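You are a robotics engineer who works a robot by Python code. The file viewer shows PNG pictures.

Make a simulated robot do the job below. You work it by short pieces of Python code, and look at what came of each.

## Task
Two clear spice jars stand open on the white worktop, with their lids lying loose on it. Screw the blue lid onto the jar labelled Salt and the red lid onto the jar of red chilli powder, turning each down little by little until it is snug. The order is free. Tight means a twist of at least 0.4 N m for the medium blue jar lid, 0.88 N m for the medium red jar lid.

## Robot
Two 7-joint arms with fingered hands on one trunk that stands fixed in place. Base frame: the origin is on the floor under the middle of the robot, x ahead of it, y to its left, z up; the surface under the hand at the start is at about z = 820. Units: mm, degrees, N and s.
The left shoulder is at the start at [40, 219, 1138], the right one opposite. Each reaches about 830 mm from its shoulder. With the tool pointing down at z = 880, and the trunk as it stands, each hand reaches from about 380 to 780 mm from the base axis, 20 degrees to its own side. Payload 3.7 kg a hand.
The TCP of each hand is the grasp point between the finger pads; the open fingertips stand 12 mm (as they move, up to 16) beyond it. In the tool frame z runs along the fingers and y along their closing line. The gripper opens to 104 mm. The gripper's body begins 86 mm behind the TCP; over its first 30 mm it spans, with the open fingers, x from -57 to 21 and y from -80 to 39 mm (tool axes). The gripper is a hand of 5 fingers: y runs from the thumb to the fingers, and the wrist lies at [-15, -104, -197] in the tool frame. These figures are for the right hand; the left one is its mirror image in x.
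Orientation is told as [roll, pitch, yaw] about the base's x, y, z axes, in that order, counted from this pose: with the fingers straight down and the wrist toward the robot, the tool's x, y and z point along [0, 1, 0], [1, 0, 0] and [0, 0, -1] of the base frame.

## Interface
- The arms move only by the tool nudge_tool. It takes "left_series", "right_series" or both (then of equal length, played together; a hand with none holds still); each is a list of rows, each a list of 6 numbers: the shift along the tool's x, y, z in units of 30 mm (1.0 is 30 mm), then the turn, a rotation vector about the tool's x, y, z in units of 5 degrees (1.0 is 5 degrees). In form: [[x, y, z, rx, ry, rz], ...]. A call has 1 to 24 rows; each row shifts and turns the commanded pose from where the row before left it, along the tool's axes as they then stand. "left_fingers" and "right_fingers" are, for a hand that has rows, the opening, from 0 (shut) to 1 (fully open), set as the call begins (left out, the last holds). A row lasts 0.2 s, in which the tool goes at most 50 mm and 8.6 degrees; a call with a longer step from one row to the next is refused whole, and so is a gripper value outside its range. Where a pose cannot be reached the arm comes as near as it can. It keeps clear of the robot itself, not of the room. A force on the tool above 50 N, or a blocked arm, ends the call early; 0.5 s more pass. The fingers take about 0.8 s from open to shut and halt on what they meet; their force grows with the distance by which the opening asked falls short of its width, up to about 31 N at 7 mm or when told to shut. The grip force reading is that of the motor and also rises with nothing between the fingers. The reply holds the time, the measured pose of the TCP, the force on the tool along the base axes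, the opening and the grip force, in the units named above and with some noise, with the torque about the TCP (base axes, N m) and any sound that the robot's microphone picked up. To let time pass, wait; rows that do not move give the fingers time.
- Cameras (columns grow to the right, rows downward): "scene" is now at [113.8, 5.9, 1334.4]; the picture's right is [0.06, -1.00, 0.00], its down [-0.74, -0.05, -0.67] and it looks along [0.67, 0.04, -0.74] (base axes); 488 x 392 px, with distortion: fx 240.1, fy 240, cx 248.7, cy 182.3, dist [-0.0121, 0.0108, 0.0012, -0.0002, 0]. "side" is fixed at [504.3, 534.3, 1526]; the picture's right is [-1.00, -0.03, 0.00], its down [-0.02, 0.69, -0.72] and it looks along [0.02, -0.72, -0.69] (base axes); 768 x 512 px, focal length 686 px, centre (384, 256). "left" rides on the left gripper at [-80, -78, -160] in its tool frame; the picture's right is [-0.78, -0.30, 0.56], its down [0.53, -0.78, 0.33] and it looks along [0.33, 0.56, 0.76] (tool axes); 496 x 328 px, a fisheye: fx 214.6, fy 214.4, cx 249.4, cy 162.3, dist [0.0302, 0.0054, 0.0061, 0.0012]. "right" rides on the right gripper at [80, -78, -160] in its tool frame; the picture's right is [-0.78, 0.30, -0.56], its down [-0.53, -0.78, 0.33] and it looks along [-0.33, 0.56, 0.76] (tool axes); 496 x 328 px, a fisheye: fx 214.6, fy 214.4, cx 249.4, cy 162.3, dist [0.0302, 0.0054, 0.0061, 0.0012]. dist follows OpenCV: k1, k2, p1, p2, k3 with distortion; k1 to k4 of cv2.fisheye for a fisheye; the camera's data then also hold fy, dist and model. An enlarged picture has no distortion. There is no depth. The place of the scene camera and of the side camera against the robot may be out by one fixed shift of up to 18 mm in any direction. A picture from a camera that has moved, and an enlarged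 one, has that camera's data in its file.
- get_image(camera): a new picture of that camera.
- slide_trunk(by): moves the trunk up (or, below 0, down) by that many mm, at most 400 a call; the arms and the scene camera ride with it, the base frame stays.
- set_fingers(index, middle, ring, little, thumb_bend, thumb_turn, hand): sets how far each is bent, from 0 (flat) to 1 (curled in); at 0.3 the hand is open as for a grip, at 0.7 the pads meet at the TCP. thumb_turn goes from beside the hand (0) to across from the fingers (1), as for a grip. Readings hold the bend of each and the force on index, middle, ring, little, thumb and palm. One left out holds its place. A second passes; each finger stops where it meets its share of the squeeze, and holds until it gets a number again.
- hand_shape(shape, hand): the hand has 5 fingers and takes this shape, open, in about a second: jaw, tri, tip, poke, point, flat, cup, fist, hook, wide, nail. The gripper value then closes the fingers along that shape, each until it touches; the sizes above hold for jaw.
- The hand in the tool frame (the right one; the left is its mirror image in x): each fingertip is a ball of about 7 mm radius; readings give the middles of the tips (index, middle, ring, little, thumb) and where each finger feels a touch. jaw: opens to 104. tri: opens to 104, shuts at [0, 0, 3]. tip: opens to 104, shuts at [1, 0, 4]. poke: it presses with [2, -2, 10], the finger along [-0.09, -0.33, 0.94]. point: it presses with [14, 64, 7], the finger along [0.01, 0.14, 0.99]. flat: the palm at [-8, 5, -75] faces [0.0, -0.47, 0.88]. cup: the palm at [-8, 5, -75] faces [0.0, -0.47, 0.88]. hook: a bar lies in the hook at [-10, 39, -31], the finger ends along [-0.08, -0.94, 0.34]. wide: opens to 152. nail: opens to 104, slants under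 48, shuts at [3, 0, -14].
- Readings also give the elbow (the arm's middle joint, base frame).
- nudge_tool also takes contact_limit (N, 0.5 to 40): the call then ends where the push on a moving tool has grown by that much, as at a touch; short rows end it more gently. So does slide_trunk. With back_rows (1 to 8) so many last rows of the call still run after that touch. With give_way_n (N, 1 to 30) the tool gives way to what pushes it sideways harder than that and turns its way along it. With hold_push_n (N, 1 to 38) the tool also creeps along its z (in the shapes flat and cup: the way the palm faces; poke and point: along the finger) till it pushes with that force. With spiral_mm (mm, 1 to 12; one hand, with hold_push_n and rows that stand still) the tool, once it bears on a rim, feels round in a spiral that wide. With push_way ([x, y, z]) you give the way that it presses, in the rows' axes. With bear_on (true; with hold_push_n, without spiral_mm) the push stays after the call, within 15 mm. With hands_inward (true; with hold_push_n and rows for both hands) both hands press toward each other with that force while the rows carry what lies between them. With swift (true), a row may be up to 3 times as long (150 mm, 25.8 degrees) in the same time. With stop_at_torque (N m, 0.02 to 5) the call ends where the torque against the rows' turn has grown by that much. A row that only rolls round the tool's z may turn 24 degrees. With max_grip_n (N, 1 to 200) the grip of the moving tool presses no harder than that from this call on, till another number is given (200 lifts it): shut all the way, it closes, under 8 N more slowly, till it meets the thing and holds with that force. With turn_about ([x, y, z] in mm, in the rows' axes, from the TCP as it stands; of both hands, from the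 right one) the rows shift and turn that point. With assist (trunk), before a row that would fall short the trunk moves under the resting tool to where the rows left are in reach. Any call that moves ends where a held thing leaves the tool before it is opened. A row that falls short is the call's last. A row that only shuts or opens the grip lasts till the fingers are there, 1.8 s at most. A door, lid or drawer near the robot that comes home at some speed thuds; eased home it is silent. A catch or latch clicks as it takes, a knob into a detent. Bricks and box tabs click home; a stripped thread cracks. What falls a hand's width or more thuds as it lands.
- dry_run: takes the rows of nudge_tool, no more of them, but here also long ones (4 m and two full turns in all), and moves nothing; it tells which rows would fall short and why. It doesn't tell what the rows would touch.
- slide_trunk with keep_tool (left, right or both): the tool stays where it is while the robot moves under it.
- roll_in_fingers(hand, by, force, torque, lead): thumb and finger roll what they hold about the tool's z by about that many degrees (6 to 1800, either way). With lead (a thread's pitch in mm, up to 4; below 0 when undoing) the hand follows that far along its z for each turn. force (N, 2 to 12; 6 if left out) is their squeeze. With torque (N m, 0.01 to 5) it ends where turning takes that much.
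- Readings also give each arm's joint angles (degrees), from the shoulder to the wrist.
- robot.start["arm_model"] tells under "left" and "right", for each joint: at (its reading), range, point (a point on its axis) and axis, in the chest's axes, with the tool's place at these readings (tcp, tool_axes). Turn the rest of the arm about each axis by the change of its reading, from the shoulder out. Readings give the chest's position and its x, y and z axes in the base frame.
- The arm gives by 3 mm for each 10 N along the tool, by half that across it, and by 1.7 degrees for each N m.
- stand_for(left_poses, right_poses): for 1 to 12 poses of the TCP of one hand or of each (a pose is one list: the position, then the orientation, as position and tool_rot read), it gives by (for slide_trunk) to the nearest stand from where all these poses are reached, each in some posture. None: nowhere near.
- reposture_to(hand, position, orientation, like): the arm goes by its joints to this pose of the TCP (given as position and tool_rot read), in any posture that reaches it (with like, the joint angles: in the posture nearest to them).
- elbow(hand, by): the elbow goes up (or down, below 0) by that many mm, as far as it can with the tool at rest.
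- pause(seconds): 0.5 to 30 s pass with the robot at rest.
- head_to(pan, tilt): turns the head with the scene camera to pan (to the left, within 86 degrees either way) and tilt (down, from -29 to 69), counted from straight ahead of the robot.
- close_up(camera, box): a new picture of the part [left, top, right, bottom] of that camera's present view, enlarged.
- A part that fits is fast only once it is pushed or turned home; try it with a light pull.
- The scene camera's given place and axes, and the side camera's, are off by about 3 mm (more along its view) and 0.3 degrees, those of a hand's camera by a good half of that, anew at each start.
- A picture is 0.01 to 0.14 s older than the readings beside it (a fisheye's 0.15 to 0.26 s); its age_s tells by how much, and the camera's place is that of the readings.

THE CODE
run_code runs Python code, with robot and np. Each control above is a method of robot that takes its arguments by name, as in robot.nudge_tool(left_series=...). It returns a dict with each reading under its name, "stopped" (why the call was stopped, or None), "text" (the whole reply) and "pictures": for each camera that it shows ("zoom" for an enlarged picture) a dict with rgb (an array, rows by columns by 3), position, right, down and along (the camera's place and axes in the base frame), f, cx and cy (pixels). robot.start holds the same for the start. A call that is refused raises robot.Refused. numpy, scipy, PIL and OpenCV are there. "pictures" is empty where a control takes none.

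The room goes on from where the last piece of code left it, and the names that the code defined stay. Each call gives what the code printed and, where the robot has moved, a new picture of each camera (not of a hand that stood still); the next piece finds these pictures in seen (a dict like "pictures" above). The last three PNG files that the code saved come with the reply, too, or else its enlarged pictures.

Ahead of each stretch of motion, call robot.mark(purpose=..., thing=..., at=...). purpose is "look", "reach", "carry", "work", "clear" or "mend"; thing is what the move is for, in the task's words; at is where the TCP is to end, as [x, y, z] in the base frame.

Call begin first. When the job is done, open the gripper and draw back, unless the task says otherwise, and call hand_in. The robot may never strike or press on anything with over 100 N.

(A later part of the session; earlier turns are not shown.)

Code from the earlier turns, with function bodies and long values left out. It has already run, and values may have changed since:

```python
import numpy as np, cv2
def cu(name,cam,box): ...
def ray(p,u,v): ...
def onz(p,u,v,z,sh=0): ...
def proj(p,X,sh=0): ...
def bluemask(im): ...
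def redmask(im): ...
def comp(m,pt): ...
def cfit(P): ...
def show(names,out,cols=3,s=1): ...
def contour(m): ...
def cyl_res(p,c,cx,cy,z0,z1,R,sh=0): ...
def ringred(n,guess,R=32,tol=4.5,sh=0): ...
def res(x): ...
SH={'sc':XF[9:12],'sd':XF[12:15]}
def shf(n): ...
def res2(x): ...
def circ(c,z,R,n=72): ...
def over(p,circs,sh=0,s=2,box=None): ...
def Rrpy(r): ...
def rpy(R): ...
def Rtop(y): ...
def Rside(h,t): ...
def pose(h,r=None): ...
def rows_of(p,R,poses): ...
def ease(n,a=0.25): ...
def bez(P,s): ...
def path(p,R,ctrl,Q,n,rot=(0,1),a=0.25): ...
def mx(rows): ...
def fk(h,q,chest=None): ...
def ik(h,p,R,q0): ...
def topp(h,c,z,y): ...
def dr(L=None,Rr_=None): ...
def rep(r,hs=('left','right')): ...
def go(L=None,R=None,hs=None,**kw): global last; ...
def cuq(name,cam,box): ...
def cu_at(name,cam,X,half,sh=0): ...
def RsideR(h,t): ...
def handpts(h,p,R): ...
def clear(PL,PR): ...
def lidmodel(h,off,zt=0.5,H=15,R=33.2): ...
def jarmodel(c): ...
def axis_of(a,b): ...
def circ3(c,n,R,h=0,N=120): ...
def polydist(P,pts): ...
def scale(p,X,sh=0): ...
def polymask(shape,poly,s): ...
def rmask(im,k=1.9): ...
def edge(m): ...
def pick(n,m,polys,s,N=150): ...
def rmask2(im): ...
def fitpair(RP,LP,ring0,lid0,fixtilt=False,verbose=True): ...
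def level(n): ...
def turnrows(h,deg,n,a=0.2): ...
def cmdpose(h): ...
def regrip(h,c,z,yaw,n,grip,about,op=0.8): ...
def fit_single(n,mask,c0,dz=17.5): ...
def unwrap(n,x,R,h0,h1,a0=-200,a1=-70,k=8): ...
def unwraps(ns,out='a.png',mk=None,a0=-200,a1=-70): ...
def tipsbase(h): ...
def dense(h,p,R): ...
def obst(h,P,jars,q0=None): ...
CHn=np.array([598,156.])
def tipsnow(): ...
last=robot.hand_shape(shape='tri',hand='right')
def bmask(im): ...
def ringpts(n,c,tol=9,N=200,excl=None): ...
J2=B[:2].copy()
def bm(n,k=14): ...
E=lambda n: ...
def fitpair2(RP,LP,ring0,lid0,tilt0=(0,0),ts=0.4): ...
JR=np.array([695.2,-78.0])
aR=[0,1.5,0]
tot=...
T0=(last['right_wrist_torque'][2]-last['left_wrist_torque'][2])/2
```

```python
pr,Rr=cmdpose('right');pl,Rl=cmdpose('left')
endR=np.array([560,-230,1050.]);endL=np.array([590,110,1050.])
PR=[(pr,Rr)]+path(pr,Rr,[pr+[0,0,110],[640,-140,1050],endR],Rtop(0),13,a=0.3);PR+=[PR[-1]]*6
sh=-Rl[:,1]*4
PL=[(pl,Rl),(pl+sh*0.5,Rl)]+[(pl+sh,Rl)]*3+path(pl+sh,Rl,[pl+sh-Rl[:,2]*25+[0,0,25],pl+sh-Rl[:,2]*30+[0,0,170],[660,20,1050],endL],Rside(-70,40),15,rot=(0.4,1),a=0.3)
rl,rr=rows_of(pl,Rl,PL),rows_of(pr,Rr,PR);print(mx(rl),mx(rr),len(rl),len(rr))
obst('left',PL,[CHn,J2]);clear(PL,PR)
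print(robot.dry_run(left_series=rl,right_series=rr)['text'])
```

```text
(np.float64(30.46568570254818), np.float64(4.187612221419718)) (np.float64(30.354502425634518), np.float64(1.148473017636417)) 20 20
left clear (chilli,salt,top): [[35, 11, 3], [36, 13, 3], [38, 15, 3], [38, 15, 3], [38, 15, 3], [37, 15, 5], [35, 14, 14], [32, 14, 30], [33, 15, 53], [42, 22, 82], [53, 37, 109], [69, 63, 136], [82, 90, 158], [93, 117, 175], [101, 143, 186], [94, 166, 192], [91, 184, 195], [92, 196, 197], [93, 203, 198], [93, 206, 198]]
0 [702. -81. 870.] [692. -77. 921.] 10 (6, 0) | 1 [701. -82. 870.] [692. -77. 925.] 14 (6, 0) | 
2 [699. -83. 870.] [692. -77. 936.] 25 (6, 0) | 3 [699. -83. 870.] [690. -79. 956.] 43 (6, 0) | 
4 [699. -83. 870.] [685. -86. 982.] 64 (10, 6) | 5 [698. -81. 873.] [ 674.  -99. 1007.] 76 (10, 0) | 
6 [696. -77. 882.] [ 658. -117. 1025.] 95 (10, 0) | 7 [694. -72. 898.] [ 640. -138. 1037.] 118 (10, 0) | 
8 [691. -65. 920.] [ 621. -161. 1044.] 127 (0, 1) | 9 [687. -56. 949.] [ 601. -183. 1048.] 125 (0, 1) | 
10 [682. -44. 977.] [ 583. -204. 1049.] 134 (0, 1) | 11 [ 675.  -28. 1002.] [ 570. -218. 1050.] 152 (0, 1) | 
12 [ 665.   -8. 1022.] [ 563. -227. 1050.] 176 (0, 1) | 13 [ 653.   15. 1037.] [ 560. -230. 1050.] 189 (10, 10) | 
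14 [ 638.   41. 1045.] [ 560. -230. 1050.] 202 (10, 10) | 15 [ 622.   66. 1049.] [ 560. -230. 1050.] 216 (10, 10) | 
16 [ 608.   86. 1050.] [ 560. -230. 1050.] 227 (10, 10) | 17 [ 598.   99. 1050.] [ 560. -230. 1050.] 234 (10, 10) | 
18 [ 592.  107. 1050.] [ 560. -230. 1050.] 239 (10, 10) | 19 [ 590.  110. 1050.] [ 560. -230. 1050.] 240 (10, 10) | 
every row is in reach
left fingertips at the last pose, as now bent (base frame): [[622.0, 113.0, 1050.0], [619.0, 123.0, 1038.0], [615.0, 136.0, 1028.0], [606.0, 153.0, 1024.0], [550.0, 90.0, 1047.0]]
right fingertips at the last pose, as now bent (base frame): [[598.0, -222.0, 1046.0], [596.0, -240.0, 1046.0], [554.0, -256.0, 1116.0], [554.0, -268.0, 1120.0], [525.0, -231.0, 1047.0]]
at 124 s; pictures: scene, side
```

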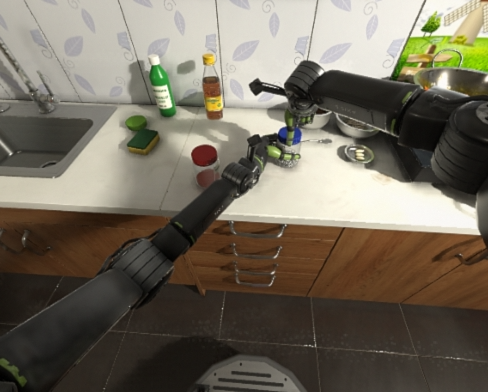

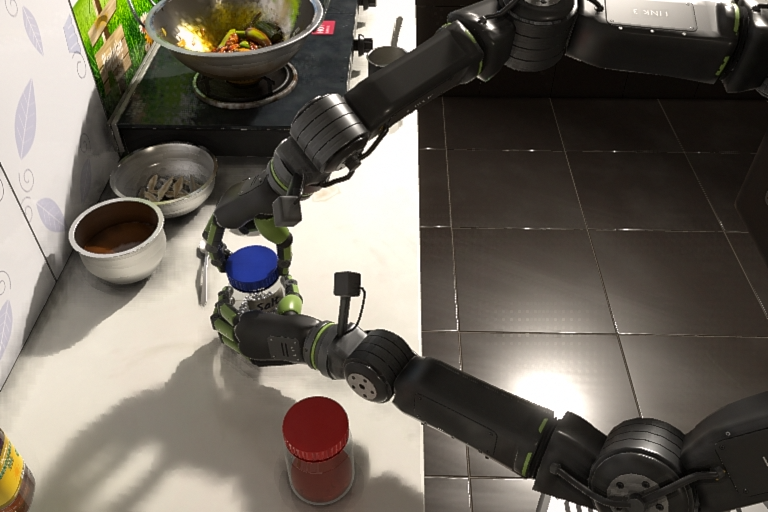

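```python
robot.mark(purpose='clear',thing='blue lid',at=endR.tolist())
go(L=rl,R=rr,left_fingers=1.0,right_fingers=1.0)
```

```text
t 134.6 stopped: None
left [591.1, 109.8, 1049.7] [-49.9, 0.0, 20.0] F [-0.6, 0.1, 0.8] T [0.02, -0.01, 0.0] open 96.0 grip 0.1 [0.0, 0.0, 0.0, 0.0, 0.0, 0.0]
right [559.1, -231.8, 1050.2] [0.0, -0.1, -0.3] F [0.0, 0.3, 0.0] T [0.0, 0.02, 0.0] open 97.7 grip 0.0 [0.0, 0.0, 0.0, 0.0, 0.0, 0.0]
  >> left joints allow a turn about the tool's z of: [50.0, -300.0] | right joints allow a turn about the tool's z of: [130.0, -30.0]
at 135 s; pictures: scene, right, left, side
```

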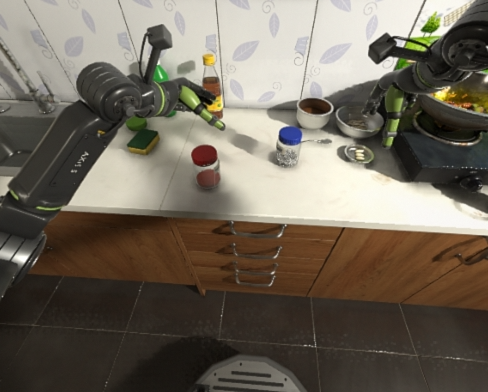

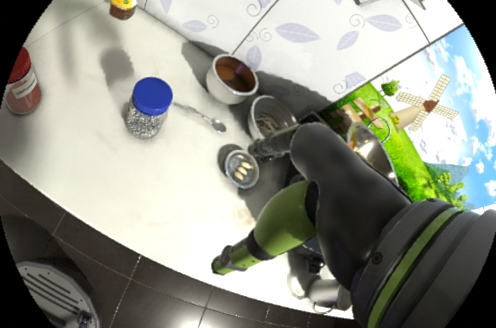

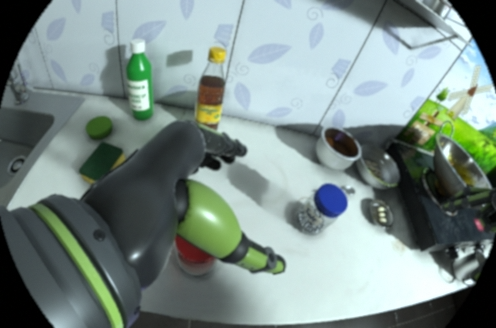

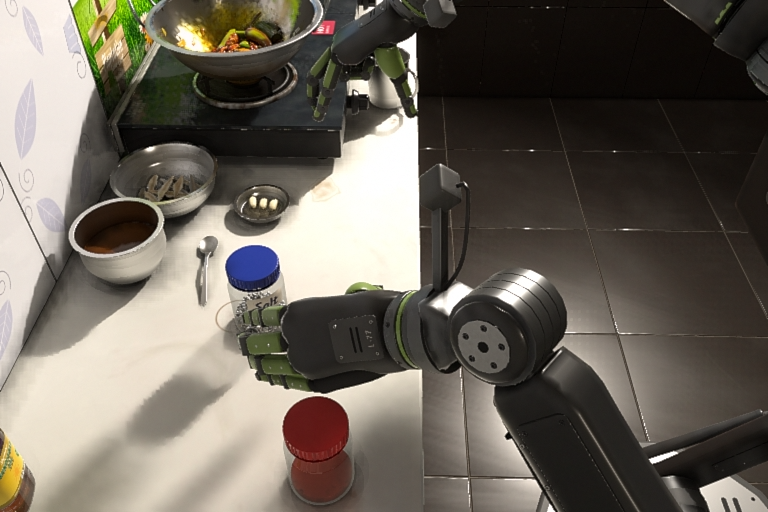

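```python
cuq('f1','scene',[249,115,331,181]);cuq('f2','scene',[164,137,246,203]);cuq('f3','scene',[180,115,360,215])
cu_at('f4','right',[*J2,880],40);cuq('f5','side',[240,385,430,512]);cu_at('f6','left',[*J2,880],40)
show(['sc_salt','f1','sc_chi','f2','sc1','f3'],'a.png',cols=2);show(['f4','f6','f5'],'b.png',cols=3)
```

```text
at 139 s; pictures: a.png
```

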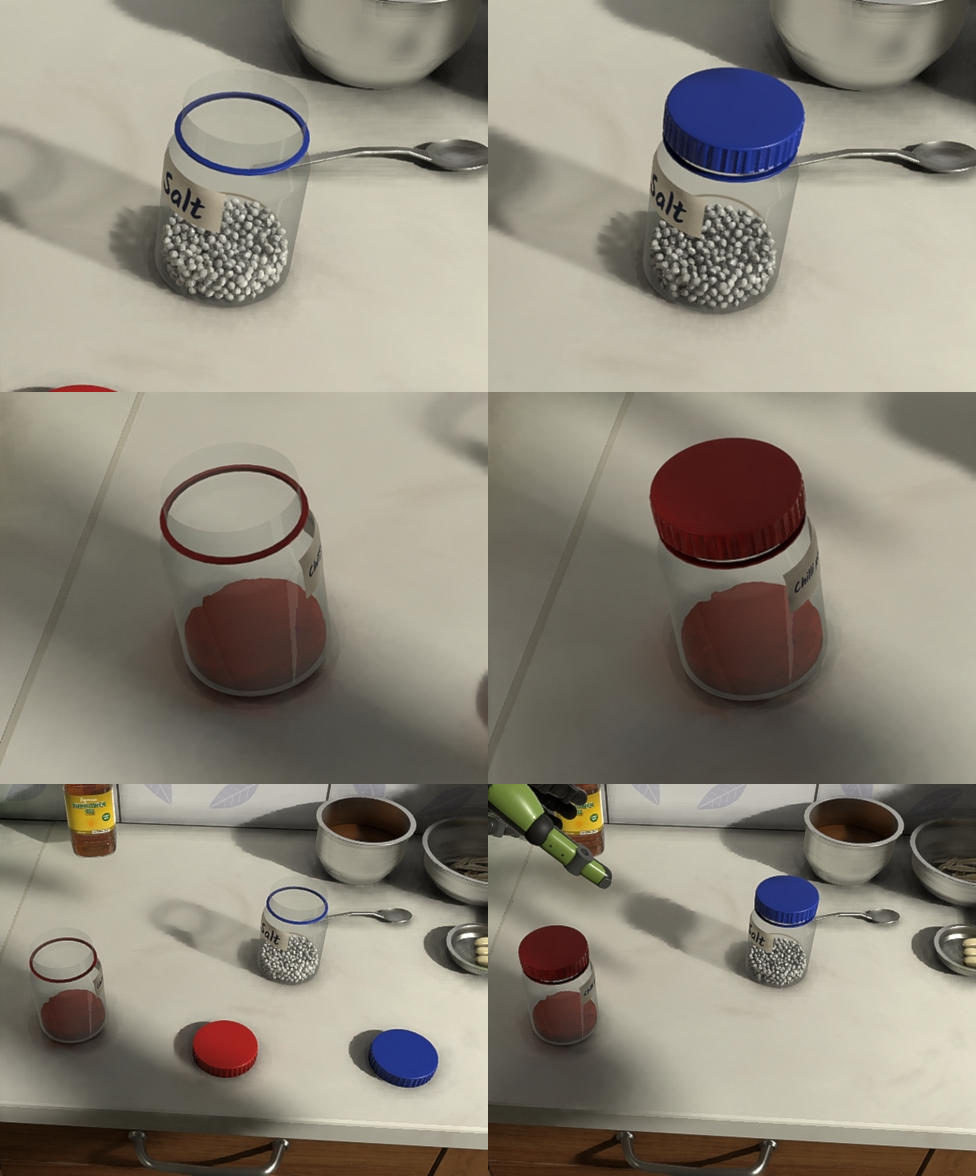

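Request:
hand_in()

```text
Handed in.
```

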